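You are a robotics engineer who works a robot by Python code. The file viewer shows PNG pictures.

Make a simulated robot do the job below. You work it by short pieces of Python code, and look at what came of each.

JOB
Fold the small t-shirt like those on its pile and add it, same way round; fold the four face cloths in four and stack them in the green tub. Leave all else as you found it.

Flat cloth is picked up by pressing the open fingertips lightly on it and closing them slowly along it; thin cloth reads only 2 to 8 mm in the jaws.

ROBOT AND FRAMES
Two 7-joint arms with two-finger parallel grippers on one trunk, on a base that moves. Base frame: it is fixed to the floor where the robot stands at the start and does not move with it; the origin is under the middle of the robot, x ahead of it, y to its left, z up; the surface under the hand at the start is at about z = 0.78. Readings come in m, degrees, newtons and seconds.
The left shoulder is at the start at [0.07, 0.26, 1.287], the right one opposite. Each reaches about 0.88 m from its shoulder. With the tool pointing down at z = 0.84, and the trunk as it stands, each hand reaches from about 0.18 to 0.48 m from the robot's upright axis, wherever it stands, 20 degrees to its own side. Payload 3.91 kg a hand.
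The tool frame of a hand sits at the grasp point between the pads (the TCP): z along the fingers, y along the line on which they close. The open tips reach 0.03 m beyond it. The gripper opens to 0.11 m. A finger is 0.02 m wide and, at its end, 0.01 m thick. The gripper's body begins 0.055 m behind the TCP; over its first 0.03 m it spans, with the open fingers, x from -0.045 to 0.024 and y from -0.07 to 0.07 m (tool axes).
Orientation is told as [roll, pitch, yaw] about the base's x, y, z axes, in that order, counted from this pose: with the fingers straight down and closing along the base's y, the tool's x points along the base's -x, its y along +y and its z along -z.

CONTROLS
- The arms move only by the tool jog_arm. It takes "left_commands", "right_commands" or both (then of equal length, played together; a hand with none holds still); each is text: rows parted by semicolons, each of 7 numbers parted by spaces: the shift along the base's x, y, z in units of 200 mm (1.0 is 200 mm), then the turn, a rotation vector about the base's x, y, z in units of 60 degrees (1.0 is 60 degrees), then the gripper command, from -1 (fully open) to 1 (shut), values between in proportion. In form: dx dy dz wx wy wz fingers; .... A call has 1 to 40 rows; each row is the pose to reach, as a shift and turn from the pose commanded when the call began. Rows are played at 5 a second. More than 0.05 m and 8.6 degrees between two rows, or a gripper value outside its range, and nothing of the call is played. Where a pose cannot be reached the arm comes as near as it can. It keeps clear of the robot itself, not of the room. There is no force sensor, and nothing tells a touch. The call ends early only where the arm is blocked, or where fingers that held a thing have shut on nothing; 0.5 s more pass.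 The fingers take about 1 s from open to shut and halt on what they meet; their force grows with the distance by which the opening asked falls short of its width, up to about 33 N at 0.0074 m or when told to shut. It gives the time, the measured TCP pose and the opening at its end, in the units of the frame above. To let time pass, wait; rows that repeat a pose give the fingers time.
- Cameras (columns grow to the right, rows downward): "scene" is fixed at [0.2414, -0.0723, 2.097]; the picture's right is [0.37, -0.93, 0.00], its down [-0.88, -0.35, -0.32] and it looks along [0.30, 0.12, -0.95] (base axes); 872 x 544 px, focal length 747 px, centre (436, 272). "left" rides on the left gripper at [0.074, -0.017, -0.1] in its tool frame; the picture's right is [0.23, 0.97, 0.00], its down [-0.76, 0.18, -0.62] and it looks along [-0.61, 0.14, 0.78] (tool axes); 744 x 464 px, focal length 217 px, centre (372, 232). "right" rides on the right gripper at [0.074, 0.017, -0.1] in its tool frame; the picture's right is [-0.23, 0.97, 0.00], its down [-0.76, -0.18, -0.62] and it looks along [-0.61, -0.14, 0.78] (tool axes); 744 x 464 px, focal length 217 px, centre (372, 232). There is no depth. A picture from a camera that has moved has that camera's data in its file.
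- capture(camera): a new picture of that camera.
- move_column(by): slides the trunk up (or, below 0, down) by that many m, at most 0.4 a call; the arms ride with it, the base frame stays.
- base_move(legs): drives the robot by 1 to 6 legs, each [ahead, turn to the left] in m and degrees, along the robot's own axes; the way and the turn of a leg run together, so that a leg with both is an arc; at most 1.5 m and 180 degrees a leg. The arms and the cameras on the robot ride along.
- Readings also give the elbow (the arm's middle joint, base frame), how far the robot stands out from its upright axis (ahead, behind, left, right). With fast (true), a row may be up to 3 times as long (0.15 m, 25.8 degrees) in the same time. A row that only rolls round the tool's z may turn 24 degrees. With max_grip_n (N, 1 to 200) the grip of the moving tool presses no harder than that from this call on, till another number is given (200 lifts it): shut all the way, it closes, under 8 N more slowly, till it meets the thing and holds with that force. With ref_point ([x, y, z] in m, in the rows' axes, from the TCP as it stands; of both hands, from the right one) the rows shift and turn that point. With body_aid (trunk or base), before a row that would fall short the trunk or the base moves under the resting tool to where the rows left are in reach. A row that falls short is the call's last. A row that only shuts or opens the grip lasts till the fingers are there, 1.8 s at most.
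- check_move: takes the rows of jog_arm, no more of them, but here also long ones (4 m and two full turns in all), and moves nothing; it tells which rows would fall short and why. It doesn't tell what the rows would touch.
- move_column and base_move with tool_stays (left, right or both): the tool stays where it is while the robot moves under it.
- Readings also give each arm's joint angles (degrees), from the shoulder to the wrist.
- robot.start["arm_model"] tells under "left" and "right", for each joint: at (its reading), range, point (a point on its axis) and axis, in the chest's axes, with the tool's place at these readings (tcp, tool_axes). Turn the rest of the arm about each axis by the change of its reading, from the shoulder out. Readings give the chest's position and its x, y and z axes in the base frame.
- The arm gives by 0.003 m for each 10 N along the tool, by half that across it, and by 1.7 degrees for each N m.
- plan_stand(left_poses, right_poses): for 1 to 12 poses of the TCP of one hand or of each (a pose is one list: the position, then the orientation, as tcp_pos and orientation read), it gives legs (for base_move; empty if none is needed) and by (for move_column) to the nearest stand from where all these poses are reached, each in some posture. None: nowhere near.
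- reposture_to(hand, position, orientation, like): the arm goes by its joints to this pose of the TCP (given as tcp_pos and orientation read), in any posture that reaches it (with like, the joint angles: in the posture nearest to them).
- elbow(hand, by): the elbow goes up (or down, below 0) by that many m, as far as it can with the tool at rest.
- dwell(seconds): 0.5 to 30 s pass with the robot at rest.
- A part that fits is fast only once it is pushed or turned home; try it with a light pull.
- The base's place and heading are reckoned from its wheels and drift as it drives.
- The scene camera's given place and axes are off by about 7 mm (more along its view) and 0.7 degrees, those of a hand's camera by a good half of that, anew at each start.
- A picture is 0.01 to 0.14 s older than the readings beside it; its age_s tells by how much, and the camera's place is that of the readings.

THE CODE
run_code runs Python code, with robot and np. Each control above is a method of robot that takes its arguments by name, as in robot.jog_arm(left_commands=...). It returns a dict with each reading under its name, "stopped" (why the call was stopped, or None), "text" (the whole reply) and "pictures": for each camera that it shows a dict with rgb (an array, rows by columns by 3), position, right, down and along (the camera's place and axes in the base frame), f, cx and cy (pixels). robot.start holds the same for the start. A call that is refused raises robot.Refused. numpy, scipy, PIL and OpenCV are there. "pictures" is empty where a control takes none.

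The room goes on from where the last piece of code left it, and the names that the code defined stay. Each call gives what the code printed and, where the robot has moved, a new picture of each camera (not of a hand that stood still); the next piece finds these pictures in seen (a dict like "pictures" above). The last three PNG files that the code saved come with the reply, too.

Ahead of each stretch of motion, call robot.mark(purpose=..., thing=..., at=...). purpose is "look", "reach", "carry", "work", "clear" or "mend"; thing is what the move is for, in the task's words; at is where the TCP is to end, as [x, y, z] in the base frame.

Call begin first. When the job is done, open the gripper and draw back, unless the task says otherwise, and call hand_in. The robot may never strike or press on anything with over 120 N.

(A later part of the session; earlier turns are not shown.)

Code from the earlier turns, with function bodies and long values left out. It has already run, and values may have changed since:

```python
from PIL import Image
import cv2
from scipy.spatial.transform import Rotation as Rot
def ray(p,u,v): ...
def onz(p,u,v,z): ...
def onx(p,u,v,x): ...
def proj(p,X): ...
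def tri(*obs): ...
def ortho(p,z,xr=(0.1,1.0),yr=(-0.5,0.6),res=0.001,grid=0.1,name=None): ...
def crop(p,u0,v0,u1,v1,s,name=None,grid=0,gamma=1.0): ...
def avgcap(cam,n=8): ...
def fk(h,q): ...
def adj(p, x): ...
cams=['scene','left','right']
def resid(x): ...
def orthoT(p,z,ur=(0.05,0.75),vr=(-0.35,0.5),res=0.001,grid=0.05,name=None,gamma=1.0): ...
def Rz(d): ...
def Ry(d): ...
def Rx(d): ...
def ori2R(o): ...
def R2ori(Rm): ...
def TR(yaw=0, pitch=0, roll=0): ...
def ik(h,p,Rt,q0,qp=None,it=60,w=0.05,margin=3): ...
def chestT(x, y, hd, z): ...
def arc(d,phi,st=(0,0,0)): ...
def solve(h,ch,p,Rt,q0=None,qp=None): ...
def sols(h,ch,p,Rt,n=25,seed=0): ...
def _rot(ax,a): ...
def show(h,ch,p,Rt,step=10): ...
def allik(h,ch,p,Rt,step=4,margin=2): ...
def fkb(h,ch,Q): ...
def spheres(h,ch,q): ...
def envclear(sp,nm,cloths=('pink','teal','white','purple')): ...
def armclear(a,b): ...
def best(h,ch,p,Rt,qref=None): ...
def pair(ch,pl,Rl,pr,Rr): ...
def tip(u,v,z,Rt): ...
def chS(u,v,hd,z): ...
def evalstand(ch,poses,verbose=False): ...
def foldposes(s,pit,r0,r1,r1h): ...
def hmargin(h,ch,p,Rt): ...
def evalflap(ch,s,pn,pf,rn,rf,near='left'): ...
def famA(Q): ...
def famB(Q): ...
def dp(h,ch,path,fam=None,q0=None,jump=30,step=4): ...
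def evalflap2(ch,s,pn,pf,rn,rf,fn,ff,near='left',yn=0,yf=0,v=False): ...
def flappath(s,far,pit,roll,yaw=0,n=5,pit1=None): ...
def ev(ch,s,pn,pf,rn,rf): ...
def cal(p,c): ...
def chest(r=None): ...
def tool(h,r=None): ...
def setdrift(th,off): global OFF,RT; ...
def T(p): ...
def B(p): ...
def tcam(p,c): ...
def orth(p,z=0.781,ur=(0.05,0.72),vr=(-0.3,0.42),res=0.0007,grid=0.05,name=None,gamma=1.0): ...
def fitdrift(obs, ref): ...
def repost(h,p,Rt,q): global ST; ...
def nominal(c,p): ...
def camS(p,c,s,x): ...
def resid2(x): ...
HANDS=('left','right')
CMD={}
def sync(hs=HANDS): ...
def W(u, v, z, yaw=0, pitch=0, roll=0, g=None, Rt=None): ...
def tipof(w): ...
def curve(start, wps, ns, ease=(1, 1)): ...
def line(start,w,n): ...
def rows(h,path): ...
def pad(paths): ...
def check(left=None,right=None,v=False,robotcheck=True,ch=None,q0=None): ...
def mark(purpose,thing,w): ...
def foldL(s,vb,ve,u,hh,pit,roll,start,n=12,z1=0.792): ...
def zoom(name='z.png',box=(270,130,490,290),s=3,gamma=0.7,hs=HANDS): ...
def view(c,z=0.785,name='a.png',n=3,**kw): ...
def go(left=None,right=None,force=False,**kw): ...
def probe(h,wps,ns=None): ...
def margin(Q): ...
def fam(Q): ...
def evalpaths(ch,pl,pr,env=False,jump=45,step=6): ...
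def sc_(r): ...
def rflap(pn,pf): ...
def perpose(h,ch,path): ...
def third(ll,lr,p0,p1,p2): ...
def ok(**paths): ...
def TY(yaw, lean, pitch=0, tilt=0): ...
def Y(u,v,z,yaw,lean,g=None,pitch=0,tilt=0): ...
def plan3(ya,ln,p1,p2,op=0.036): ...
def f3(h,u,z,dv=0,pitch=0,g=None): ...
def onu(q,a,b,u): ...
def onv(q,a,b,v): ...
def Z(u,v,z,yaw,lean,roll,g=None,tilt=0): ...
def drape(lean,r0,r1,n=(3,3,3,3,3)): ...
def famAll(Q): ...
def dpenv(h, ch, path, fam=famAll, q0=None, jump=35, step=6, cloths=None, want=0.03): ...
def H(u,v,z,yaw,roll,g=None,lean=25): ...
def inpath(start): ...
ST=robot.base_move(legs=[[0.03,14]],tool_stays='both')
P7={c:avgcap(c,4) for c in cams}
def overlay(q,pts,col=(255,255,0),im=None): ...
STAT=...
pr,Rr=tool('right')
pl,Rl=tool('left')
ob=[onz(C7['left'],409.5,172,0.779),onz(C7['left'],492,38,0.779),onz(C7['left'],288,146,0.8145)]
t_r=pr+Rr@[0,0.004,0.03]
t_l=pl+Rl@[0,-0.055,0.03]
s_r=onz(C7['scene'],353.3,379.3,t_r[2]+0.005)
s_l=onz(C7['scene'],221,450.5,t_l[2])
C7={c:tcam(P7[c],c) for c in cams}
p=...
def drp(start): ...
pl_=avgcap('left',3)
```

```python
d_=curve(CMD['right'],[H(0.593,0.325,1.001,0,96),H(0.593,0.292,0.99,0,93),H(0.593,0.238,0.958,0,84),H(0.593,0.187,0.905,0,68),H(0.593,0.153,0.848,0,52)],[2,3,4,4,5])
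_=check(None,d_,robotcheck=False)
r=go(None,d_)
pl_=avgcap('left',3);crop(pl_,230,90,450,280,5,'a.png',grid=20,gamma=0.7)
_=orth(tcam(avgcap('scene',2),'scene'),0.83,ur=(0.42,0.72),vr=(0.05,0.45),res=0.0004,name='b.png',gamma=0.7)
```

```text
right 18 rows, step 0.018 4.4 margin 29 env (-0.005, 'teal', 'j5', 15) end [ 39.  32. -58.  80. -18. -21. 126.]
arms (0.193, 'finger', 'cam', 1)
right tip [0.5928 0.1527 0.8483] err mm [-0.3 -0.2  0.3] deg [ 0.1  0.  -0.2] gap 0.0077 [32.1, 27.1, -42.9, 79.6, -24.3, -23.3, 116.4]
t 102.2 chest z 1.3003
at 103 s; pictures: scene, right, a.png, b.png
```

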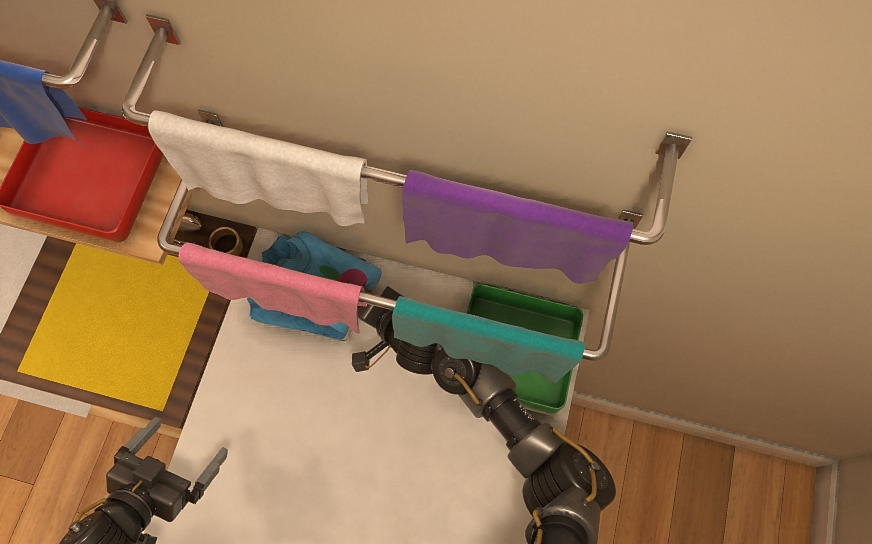

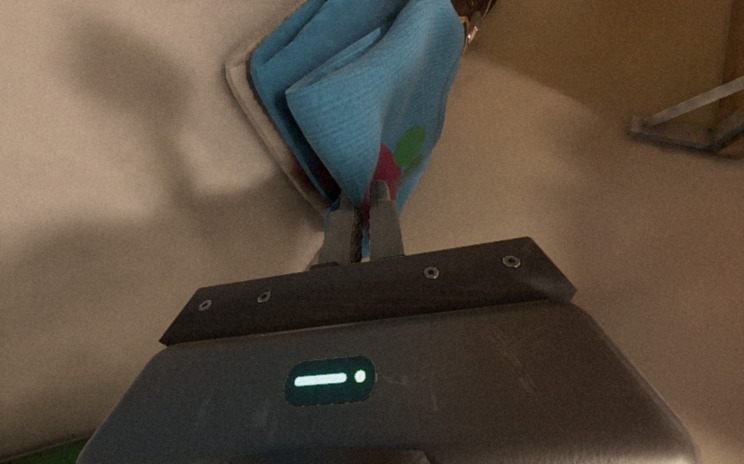

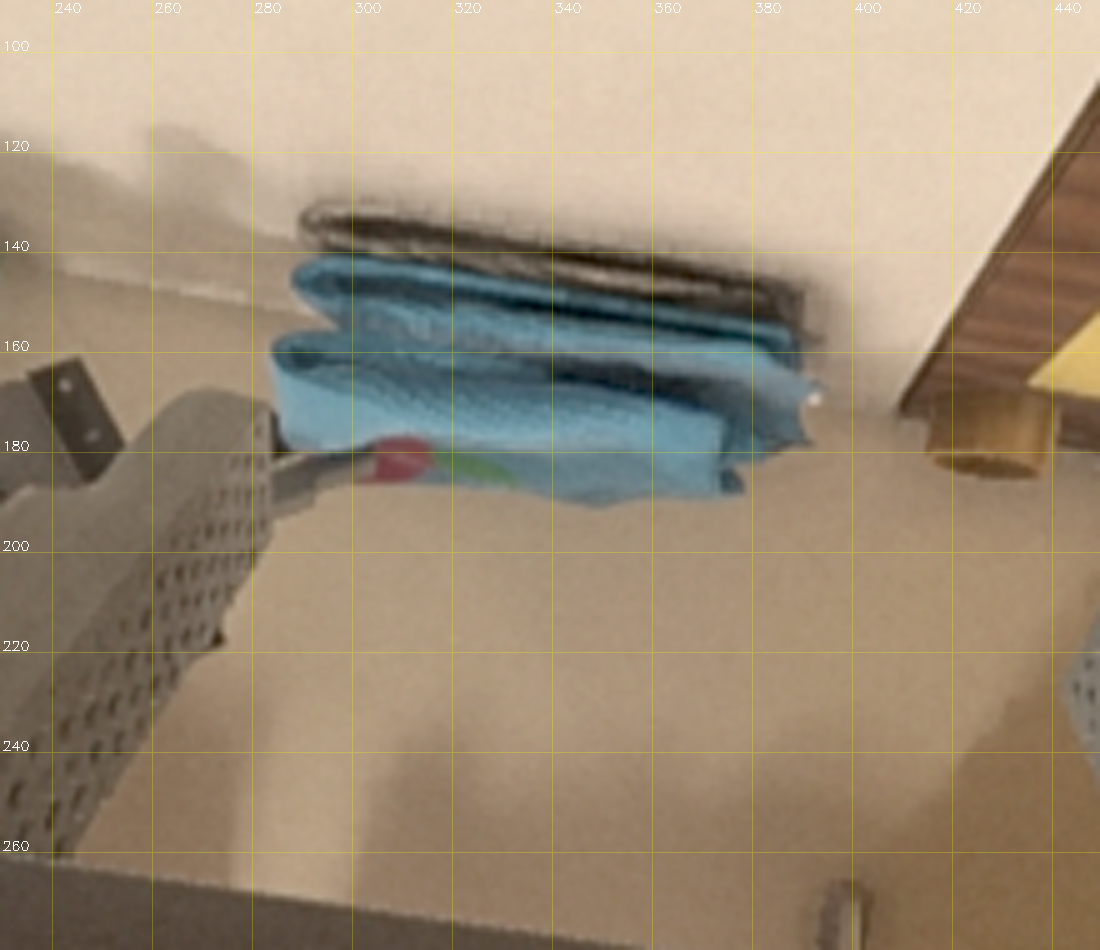

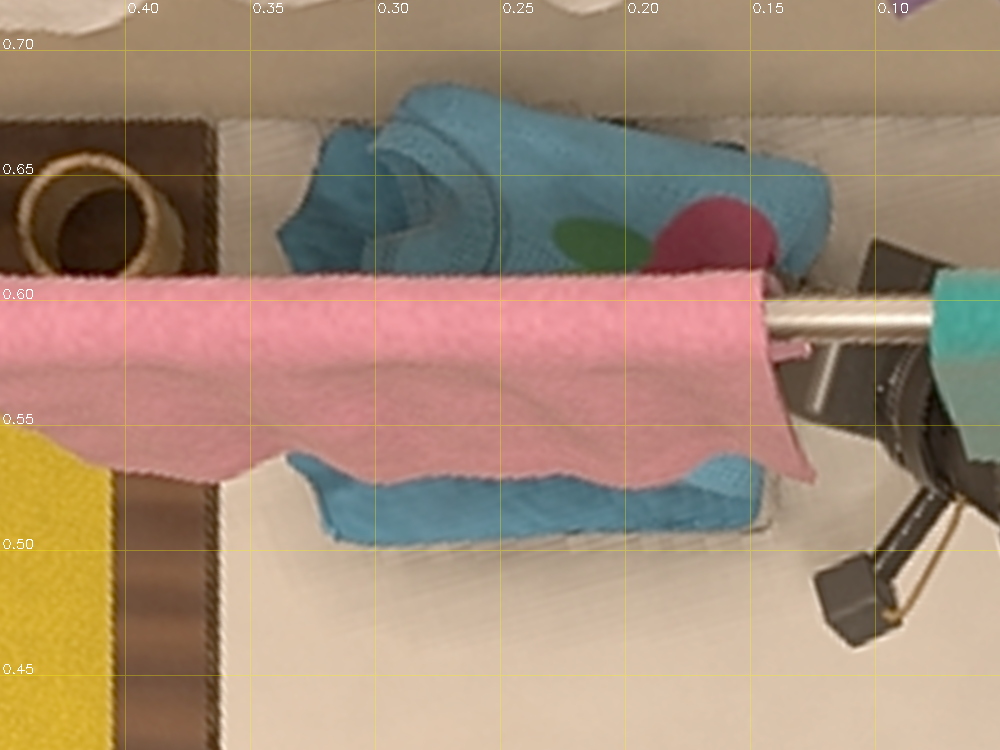

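```python
P8={c:avgcap(c,6) for c in cams};C8={c:tcam(P8[c],c) for c in cams}
crop(P8['right'],210,0,500,250,4,'a.png',grid=20,gamma=0.6)
crop(P8['left'],275,125,405,200,10,'b.png',grid=20,gamma=0.7)
crop(P8['scene'],240,215,400,350,8,'c.png',grid=20,gamma=0.6)
```

```text
at 103 s; pictures: a.png, b.png, c.png
```

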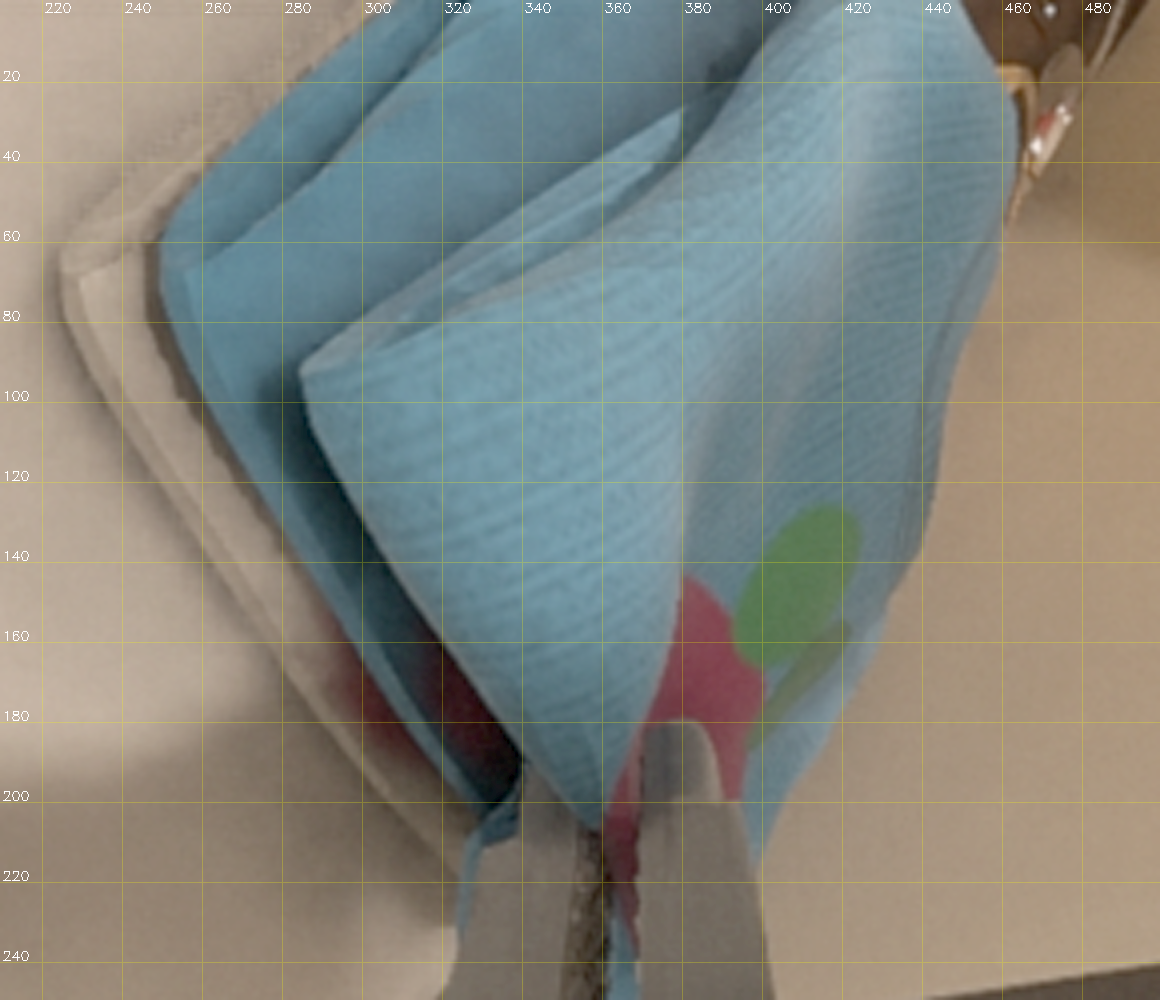

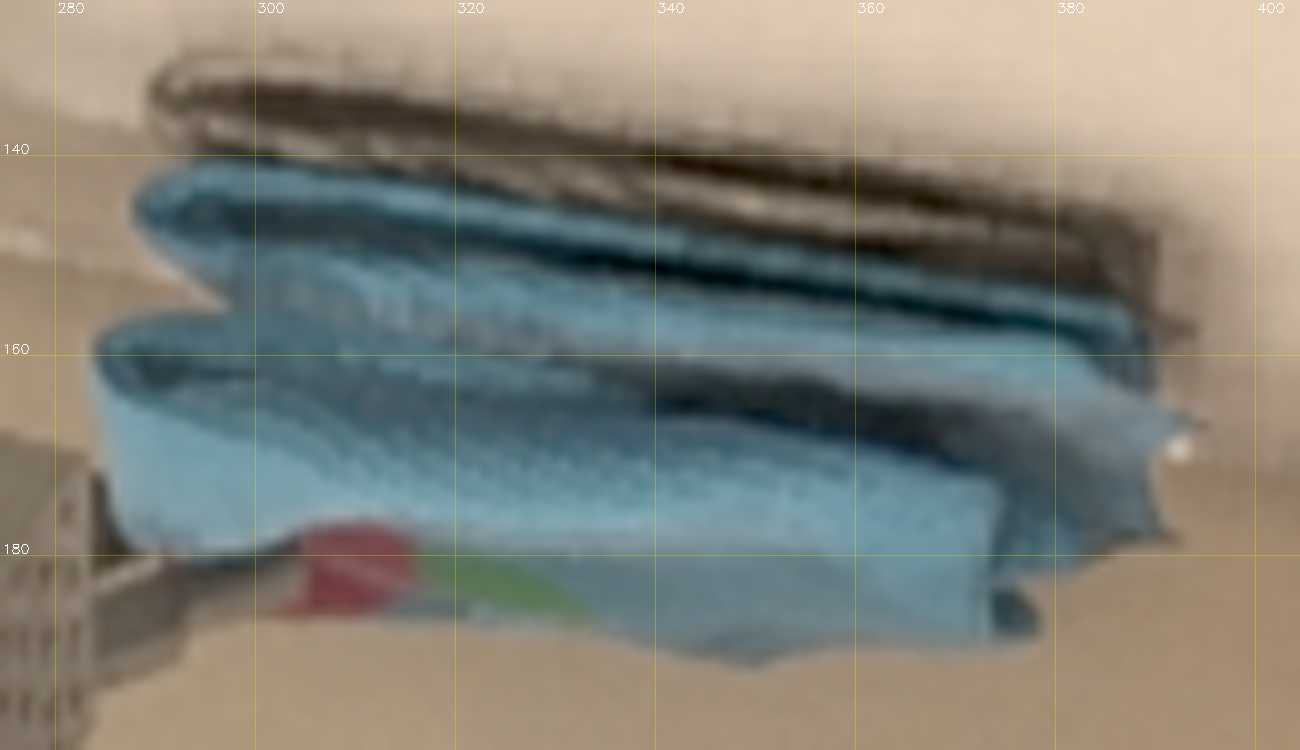

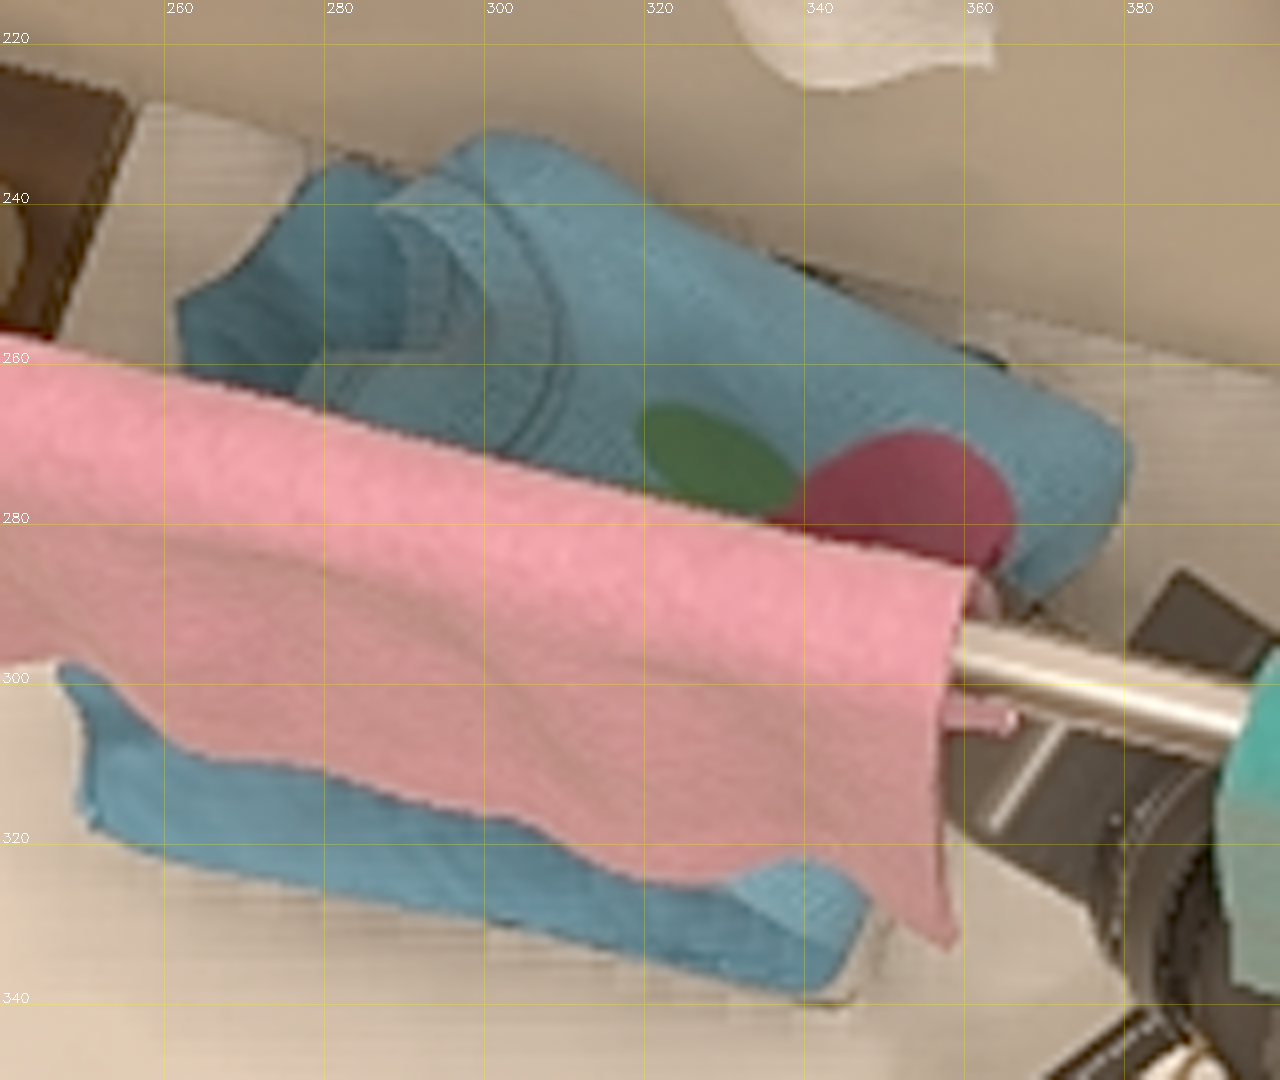

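```python
print('near corner',tri((C8['right'],285,93),(C8['left'],283.7,160)),tri((C8['right'],285,93),(C8['scene'],348,326)))
print('near mid',tri((C8['right'],358,206),(C8['left'],290,180)))
for z in (0.83,0.85): print('far corner',onz(C8['scene'],380.5,272,z),onz(C8['scene'],378,282,z))
print('pile corner',tri((C8['right'],250,70),(C8['left'],288,145.5)))
print('bottom edge end',tri((C8['right'],380,27),(C8['left'],334,162.5)))
def LW(u,v,z,pitch=70,g=None,toe=0,roll=0): return W(u,v,z,g=g,Rt=Rz(toe)@Rx(roll)@TR(-90,pitch,0))
ch=chest();print(ch[0],ST['left_joint angles'])
for toe in (0,-15):
    pre=curve(CMD['left'],[LW(0.40,0.22,0.88,65,0.06,toe*0.7,roll=-35),LW(0.49,0.14,0.853,70,0.05,toe),LW(0.562,0.135,0.848,70,0.05,toe),LW(0.562,0.135,0.848,70,0,toe),LW(0.562,0.2,0.93,80,0,toe),LW(0.562,0.345,1.0,88,0,toe)],[8,7,3,1,5,6])
    rr=curve(CMD['right'],[H(0.593,0.135,0.858,0,60),H(0.593,0.135,0.858,0,60),H(0.645,0.145,0.848,0,65),H(0.645,0.21,0.93,0,85),H(0.645,0.355,1.0,0,95)],[8,10,1,5,6])
    _=check(pre,rr)
```

```text
near corner (array([0.5169, 0.143 , 0.838 ]), [0.001, 0.001]) (array([0.5334, 0.1523, 0.8151]), [0.006, 0.006])
near mid (array([0.5714, 0.1359, 0.862 ]), [0.0025, 0.0025])
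far corner [0.6463 0.1195 0.83  ] [0.6269 0.1184 0.83  ]
far corner [0.6398 0.116  0.85  ] [0.6207 0.115  0.85  ]
pile corner (array([0.5142, 0.148 , 0.813 ]), [0.0006, 0.0006])
bottom edge end (array([0.534 , 0.228 , 0.8241]), [0.0005, 0.0005])
[-0.0888 -0.0076  1.3003] [-2.5, 15.9, -7.9, 125.5, -50.9, -50.6, 41.9]
left 30 rows, step 0.035 9.8 margin 16 env (-0.021, 'pink', 'body', 28) end [ 47.  19. -77.  78.  27. -19. -40.]
right 30 rows, step 0.054 5.0 margin 22 env (-0.015, 'teal', 'fore', 29) end [ 50.   2. -51.  37.   1.  21. 130.]
arms (0.008, 'body', 'cam', 16)
every row is in reach
left 30 rows, step 0.036 10.9 margin 18 env (-0.018, 'pink', 'body', 27) end [ 43.  20. -59.  74.   2.  -0. -44.]
right 30 rows, step 0.054 5.0 margin 22 env (-0.015, 'teal', 'fore', 29) end [ 50.   2. -51.  37.   1.  21. 130.]
arms (0.016, 'finger', 'finger', 17)
every row is in reach
at 103 s; pictures: scene
```

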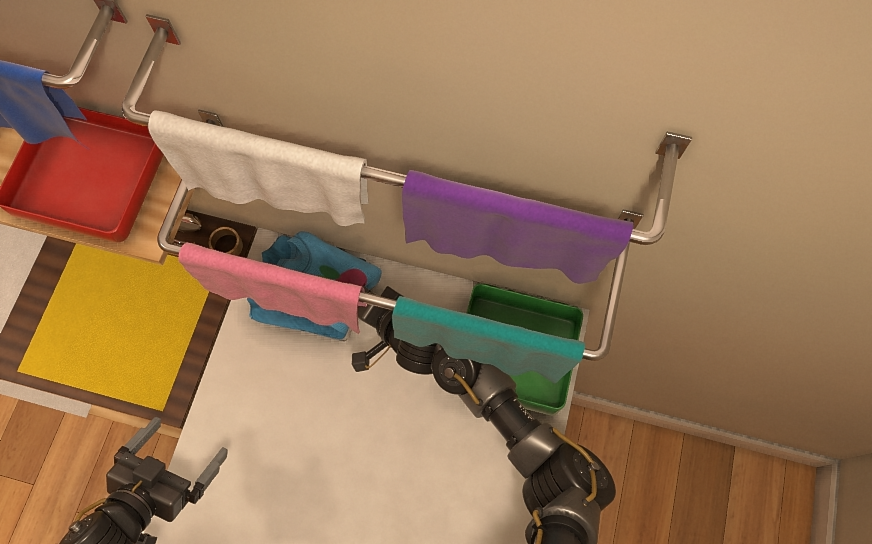

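```python
TOE=-17
pre=curve(CMD['left'],[LW(0.39,0.225,0.885,68,0.07,TOE*0.7,roll=-38),LW(0.492,0.147,0.866,78,0.06,TOE)],[9,9])
rr=curve(CMD['right'],[H(0.593,0.128,0.864,0,60)],[10])
_=check(pre,rr,robotcheck=False)
mark('mend','small t-shirt',LW(0.56,0.128,0.853,78,0,TOE))
r=go(pre,rr)
P9={c:avgcap(c,3) for c in cams};C9={c:tcam(P9[c],c) for c in cams}
crop(P9['left'],220,60,560,300,3.5,'a.png',grid=20,gamma=0.6);crop(P9['right'],170,0,500,250,3.5,'b.png',grid=20,gamma=0.6)
```

```text
left 18 rows, step 0.021 9.4 margin 18 env (0.033, 'table', 'body', 17) end [ 29.   8. -70.  77.  14. -13. -58.]
right 18 rows, step 0.004 1.2 margin 44 env (-0.001, 'teal', 'j5', 0) end [ 36.  36. -58.  83. -12. -12. 128.]
arms (0.067, 'body', 'cam', 17)
Traceback (most recent call last):
  File "code69", line 7, in <module>
    r=go(pre,rr)
  File "code36", line 9, in go
    r=_go(left,right,**kw)
  File "code25", line 61, in go
    r=robot.jog_arm(**{h+'_commands':rows(h,p) for h,p in paths.items()},**kw);ST=r
Refused: row 5 steps farther than a row can; nothing moved
at 103 s; pictures: scene
```

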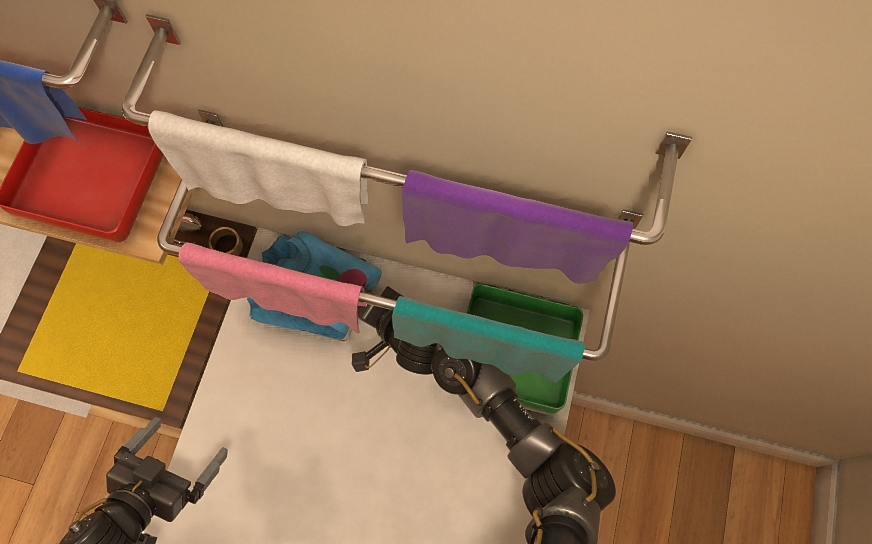

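```python
def steps(start,p):
    P=[start]+p
    return max(np.linalg.norm(a[0]-b[0]) for a,b in zip(P,P[1:])),max(np.degrees(Rot.from_matrix(a[1]@b[1].T).magnitude()) for a,b in zip(P,P[1:]))
pre=curve(CMD['left'],[LW(0.39,0.225,0.885,68,0.07,TOE*0.7,roll=-38),LW(0.492,0.147,0.866,78,0.06,TOE)],[11,9]);print(steps(CMD['left'],pre))
mark('mend','small t-shirt',LW(0.56,0.128,0.853,78,0,TOE))
r=go(pre,rr)
P9={c:avgcap(c,3) for c in cams};C9={c:tcam(P9[c],c) for c in cams}
crop(P9['left'],220,60,560,300,3.5,'a.png',grid=20,gamma=0.6);_=crop(P9['right'],170,0,500,250,3.5,'b.png',grid=20,gamma=0.6)
```

```text
(np.float64(0.019277451723296455), np.float64(7.646824570380066))
left tip [0.4926 0.147  0.8654] err mm [ 0.6  0.  -0.6] deg [-0.  -0.1 -0.1] gap 0.0588 [14.6, -3.1, -36.8, 76.7, -7.9, -11.4, -83.7]
right tip [0.5935 0.1281 0.8638] err mm [ 0.5  0.2 -0.1] deg [-0.3  0.1 -0.1] gap 0.0077 [27.8, 30.6, -39.2, 82.4, -22.4, -15.1, 117.4]
t 107.6 chest z 1.2999
at 108 s; pictures: scene, right, left, a.png, b.png
```

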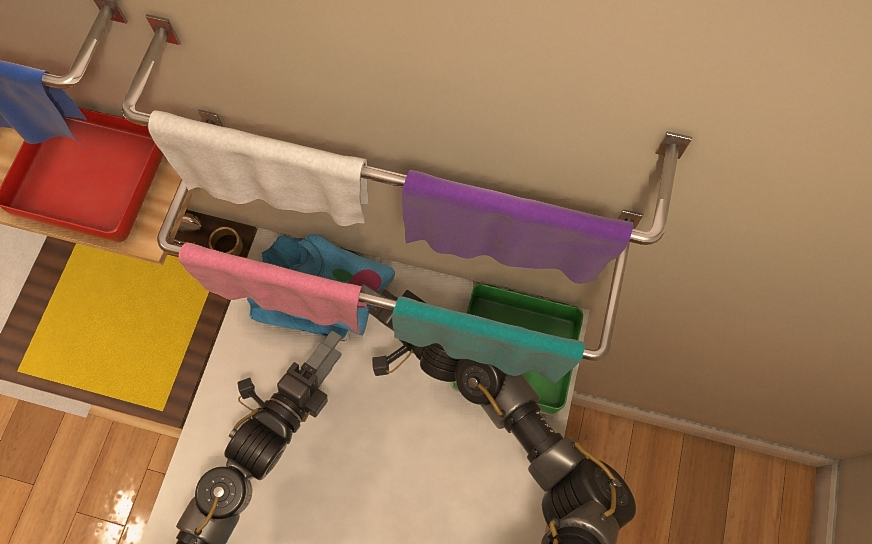

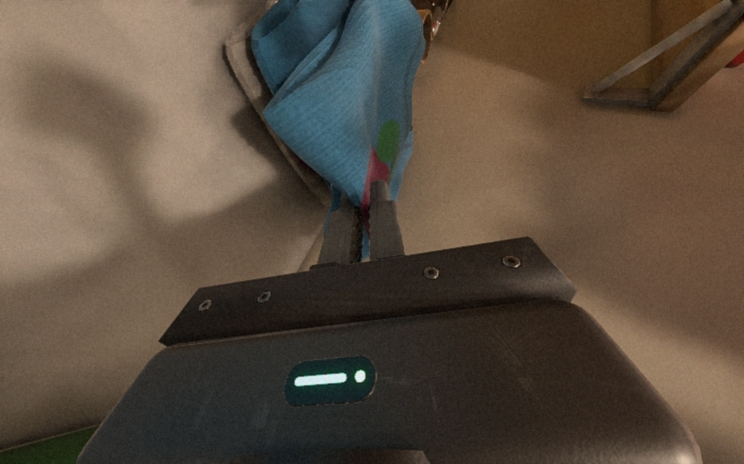

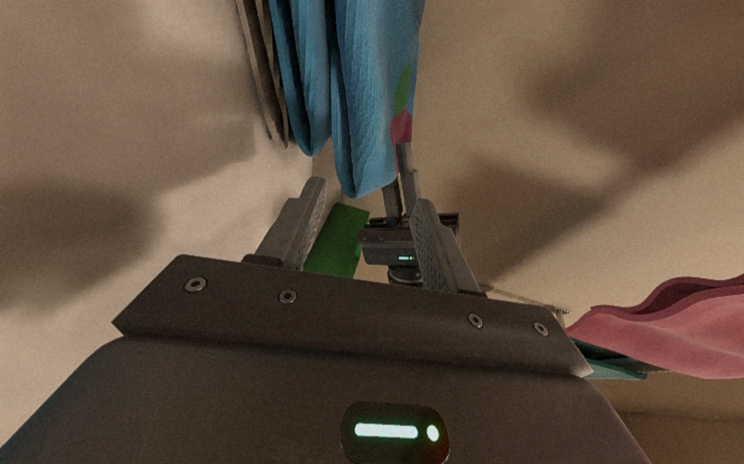

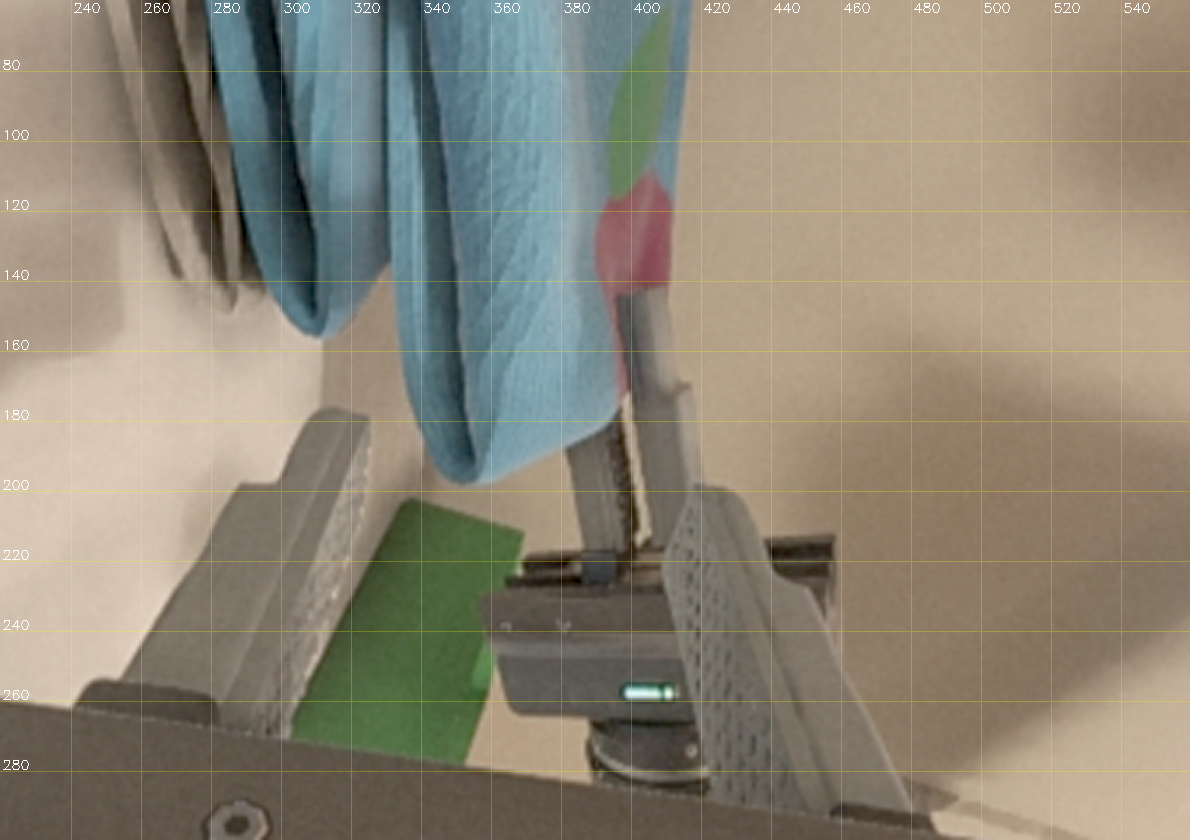

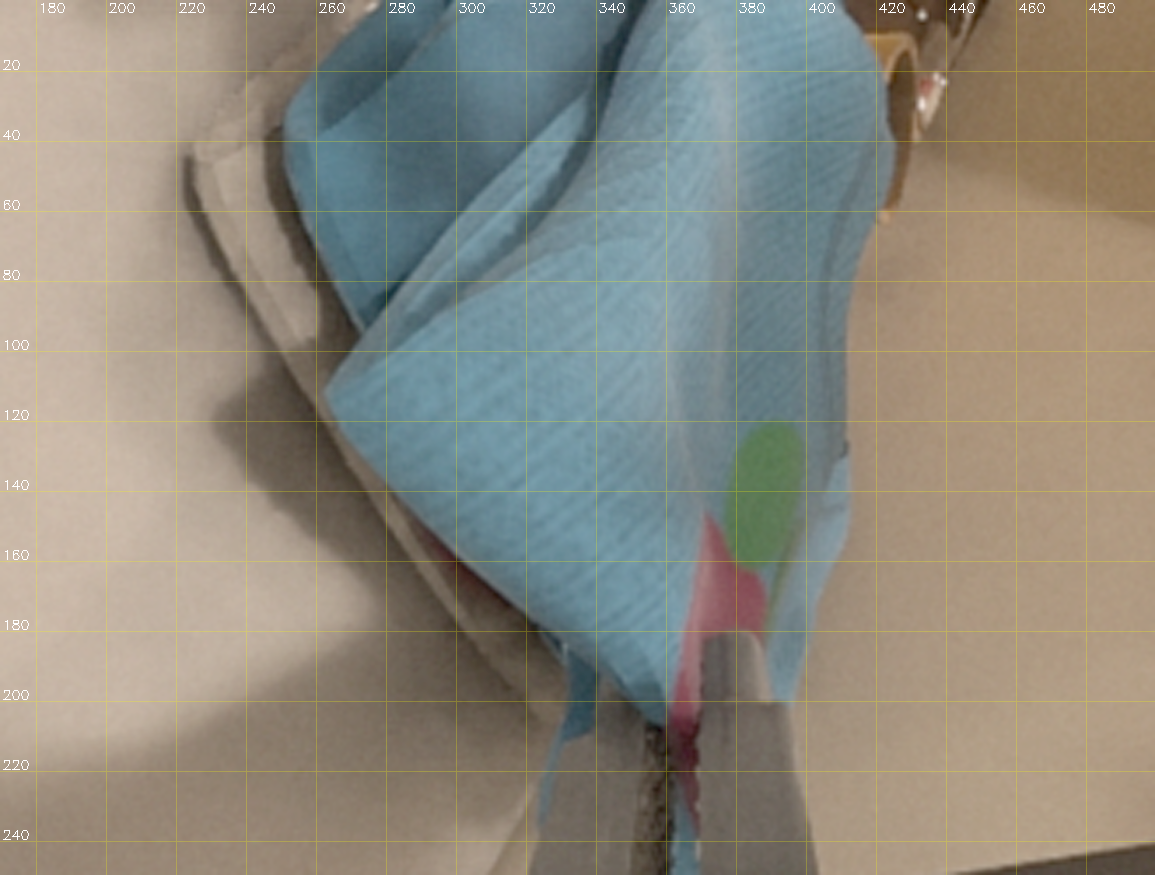

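```python
X,e=tri((C9['left'],354,197),(C9['right'],263.5,113));print(X,e,tri((C9['left'],396,178),(C9['right'],358,206)))
vt=X[1]+0.004;zt=X[2]+0.005;print(vt,zt)
assert 0.10<vt<0.135 and 0.835<zt<0.865
ins=curve(CMD['left'],[LW(0.505,vt+0.015,zt+0.011,78,0.064,TOE),LW(0.556,vt,zt,78,0.064,TOE)],[3,4])
cl=line(ins[-1],LW(0.556,vt,zt+0.008,78,0.0,TOE),5)
_=check(ins+cl,None,robotcheck=False)
r=go(ins+cl+[cl[-1]],None);zoom(box=(200,40,520,290),s=2)
```

```text
[0.5211 0.1113 0.8441] [0.0015, 0.0015] (array([0.5685, 0.1071, 0.8748]), [0.0009, 0.0009])
0.11528757810366073 0.849083943553157
left 12 rows, step 0.018 0.0 margin 15 env (0.016, 'table', 'body', 6) end [ 39.  -3. -80.  55.  18.  -8. -46.]
arms (0.02, 'finger', 'finger', 11)
left tip [0.5559 0.1154 0.8571] err mm [-0.1  0.1 -0.1] deg [-0.2 -0.1 -0.1] gap 0.0072 [26.4, -8.8, -46.8, 56.7, 0.0, -3.4, -76.2]
t 110.9 chest z 1.3
at 111 s; pictures: scene, left, z.png
```

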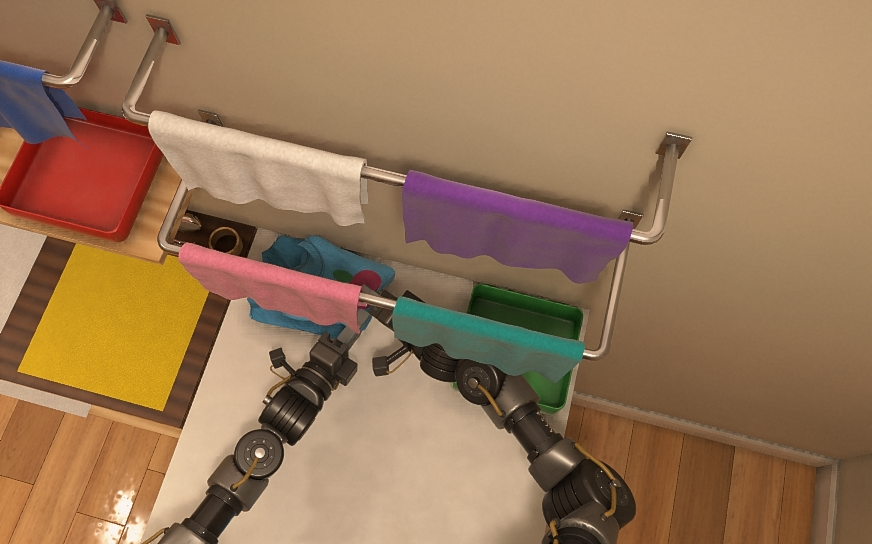

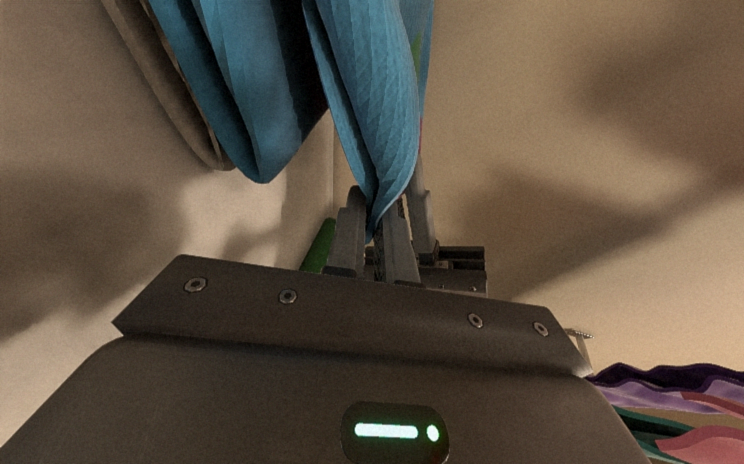

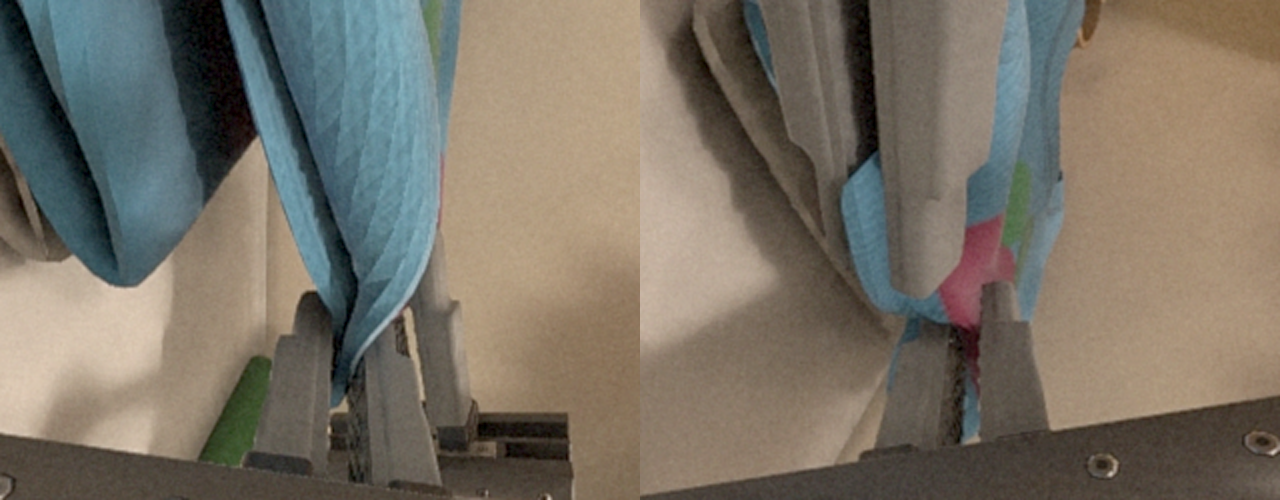

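```python
print([onz(C9['scene'],395,277,z) for z in (0.83,0.85)])
sl=curve(CMD['right'],[H(0.598,0.122,0.857,0,65,0.058),H(0.637,0.118,0.846,0,70,0.058)],[4,5])
_=check(None,sl,robotcheck=False)
mark('mend','small t-shirt',sl[-1])
r=go(None,sl)
P9={c:avgcap(c,3) for c in cams};C9={c:tcam(P9[c],c) for c in cams}
crop(P9['right'],220,40,520,290,4,'a.png',grid=20,gamma=0.6);_=orth(C9['scene'],0.845,ur=(0.45,0.72),vr=(0.0,0.38),res=0.0004,name='b.png',gamma=0.7)
```

```text
[array([0.644 , 0.0916, 0.83  ]), array([0.6375, 0.0886, 0.85  ])]
right 9 rows, step 0.012 1.6 margin 50 env (0.004, 'tub', 'body', 8) end [ 32.  29. -43.  65. -16.   7. 118.]
arms (0.021, 'finger', 'finger', 0)
right tip [0.6374 0.1176 0.8463] err mm [ 0.5 -0.4  0.3] deg [0.1 0.1 0.1] gap 0.0576 [30.0, 27.4, -37.1, 64.1, -20.6, 6.6, 113.9]
t 113.1 chest z 1.3001
at 113 s; pictures: scene, right, a.png, b.png
```

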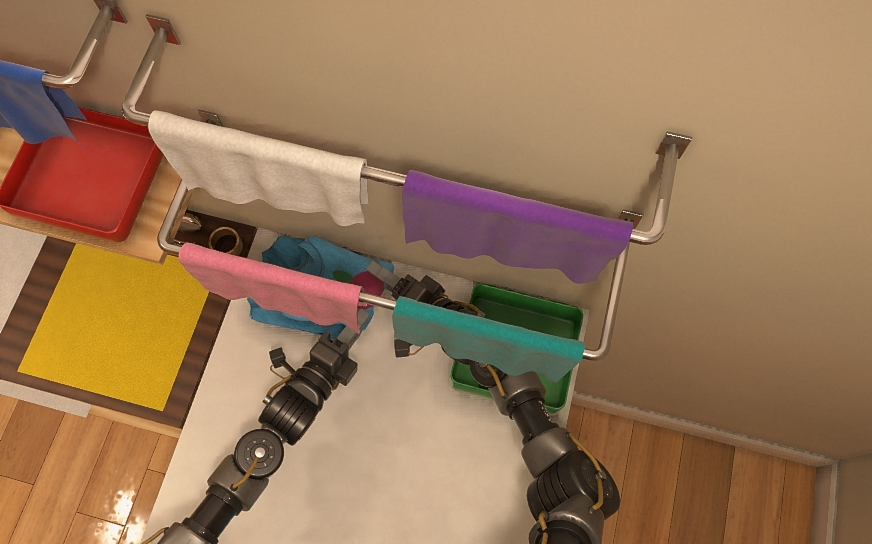

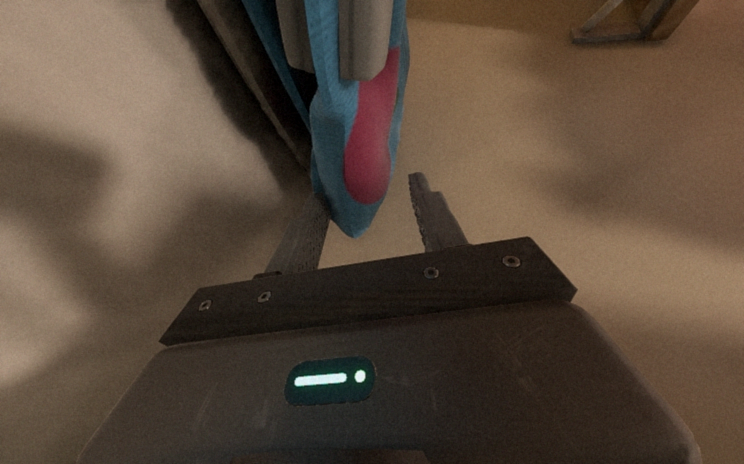

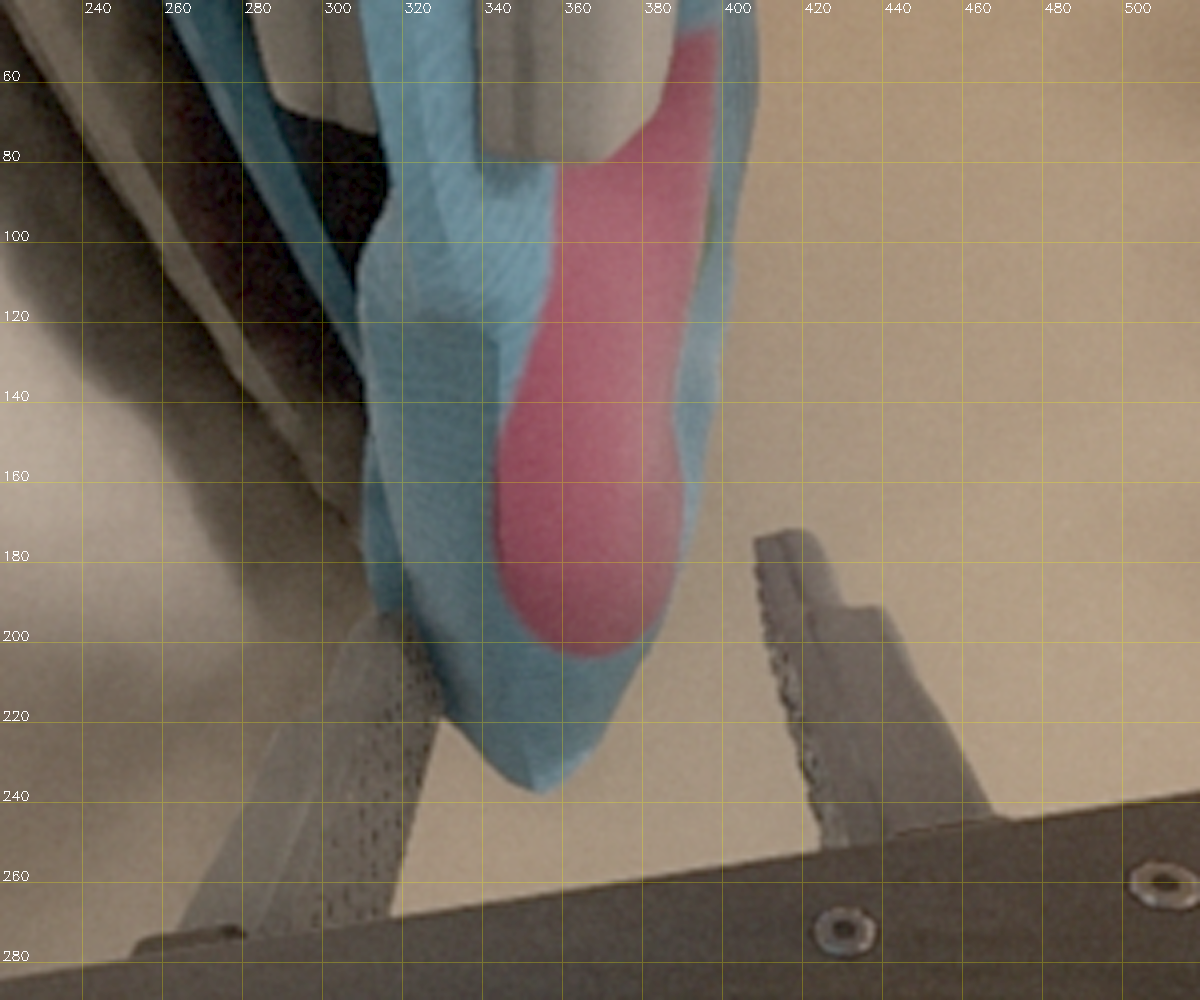

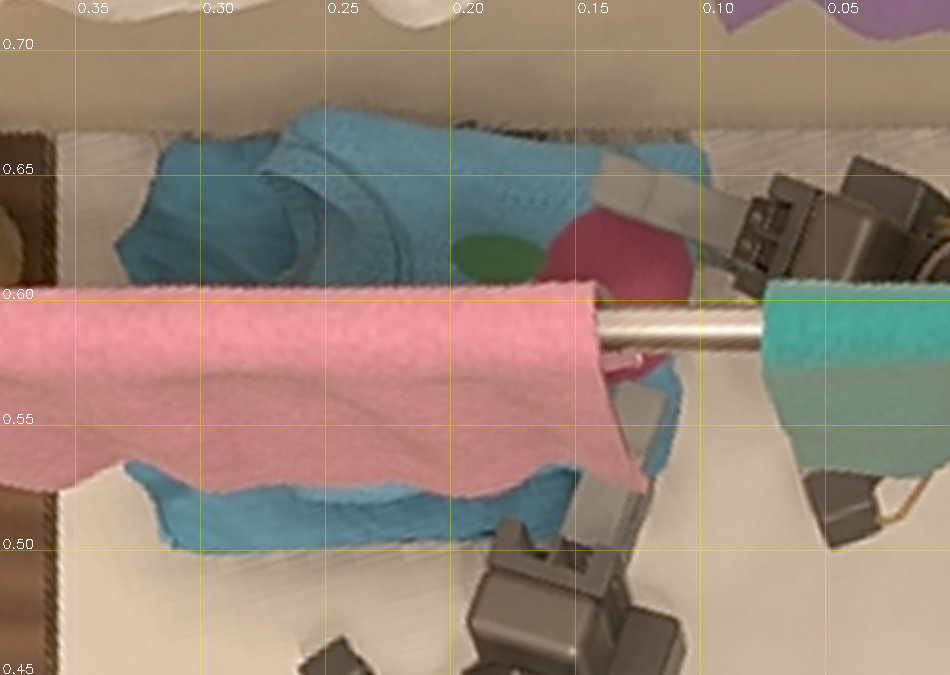

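```python
cl=line(CMD['right'],H(0.644,0.123,0.847,0,72,0.04),2);cl+=line(cl[-1],H(0.644,0.123,0.852,0,75,0.0),4)
r=go(None,cl+[cl[-1]]);zoom(box=(200,40,520,290),s=2)
print(tipof(CMD['left']),tipof(CMD['right']))
def both(v,z,pitch,roll,du=0,lroll=0,g=None):
    # v, z of the fold's held line
    return LW(0.553+du,v,z-0.001,pitch,g,TOE*0.8,roll=lroll),H(0.645+du,v+0.018,z,0,roll,g)
def two(ws,ns): 
    return curve(CMD['left'],[w[0] for w in ws],ns),curve(CMD['right'],[w[1] for w in ws],ns)
upL,upR=two([both(0.14,0.90,82,86),both(0.20,0.975,88,94),both(0.32,1.005,90,96)],[4,5,7])
_=check(upL,upR)
```

```text
right tip [0.6439 0.1227 0.8517] err mm [ 0.  -0.3 -0.2] deg [-0.1  0.   0.2] gap 0.008 [30.7, 25.7, -36.0, 59.5, -20.1, 12.9, 113.6]
t 114.6 chest z 1.3001
[0.556  0.1153 0.8571] [0.644 0.123 0.852]
left 16 rows, step 0.023 1.8 margin 10 env (-0.011, 'pink', 'body', 12) end [ 38.  18. -54.  78.   3.  -3. -50.]
right 16 rows, step 0.024 3.7 margin 28 env (-0.013, 'teal', 'fore', 15) end [ 48.   5. -47.  44.  -1.  19. 128.]
arms (0.049, 'finger', 'cam', 3)
every row is in reach
at 115 s; pictures: scene, right, z.png
```

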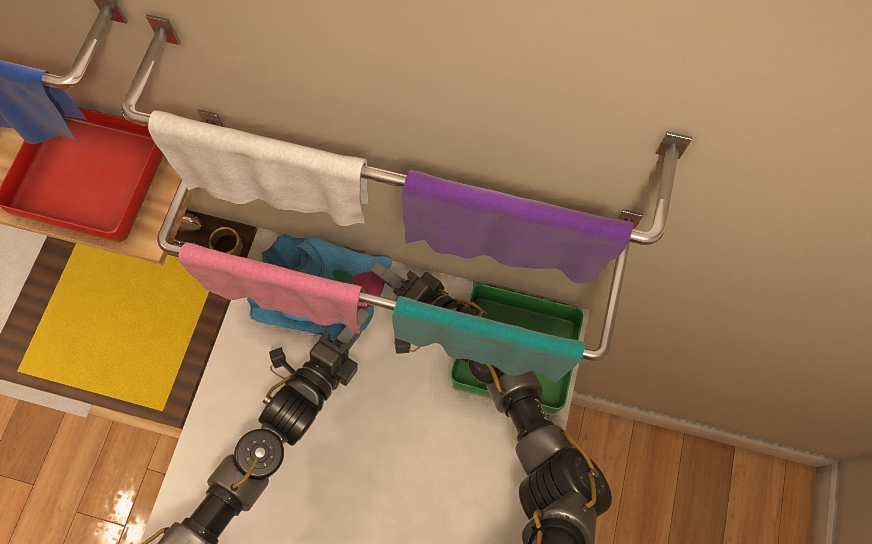

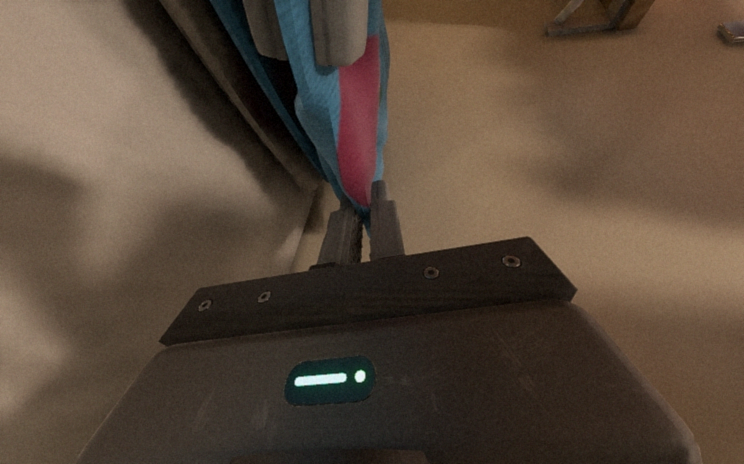

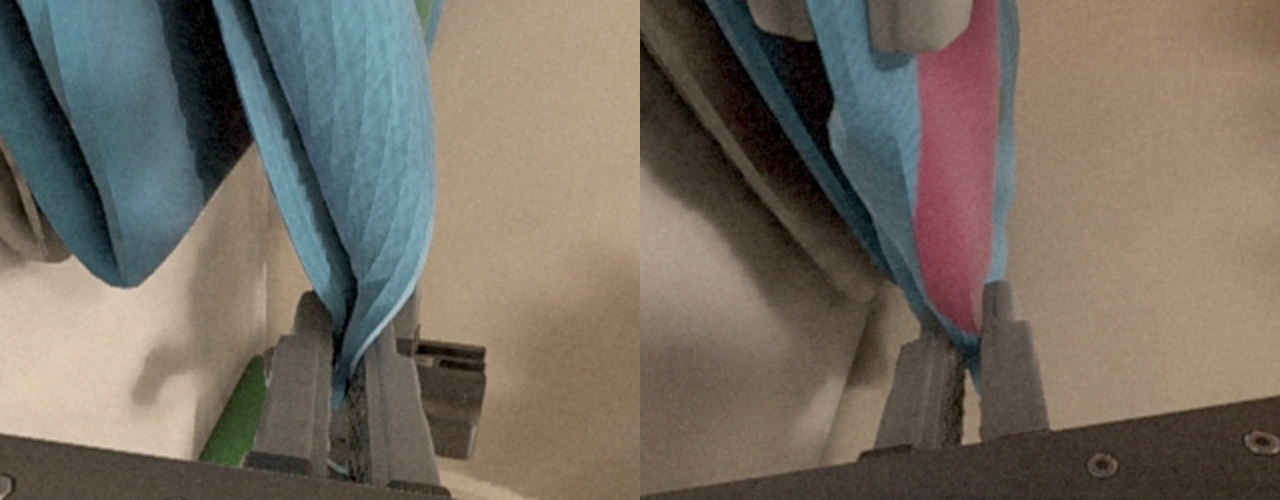

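```python
upL,upR=two([both(0.135,0.90,82,86),both(0.175,0.975,88,94),both(0.225,1.008,90,96),both(0.315,1.01,90,96)],[4,4,3,6])
mark('mend','small t-shirt',both(0.165,0.85,78,70)[1])
r=go(upL,upR)
P9={c:avgcap(c,3) for c in cams};C9={c:tcam(P9[c],c) for c in cams}
_=orth(C9['scene'],0.83,ur=(0.45,0.76),vr=(0.1,0.5),res=0.0004,name='b.png',gamma=0.7)
Image.fromarray(np.hstack([crop(P9[h],60,0,460,300,2,gamma=0.6) for h in HANDS])).save('a.png')
```

```text
left tip [0.5534 0.3153 1.0086] err mm [ 0.3  0.2 -0.3] deg [0.2 0.1 0.1] gap 0.0072 [31.4, 11.0, -36.1, 79.1, -10.4, -5.3, -62.8]
right tip [0.6449 0.3328 1.0097] err mm [-0.3 -0.1 -0.4] deg [-0.  -0.1 -0.3] gap 0.0078 [44.6, 3.0, -33.0, 46.3, -12.2, 16.3, 115.3]
t 118.7 chest z 1.2998
at 119 s; pictures: scene, right, left, b.png, a.png
```

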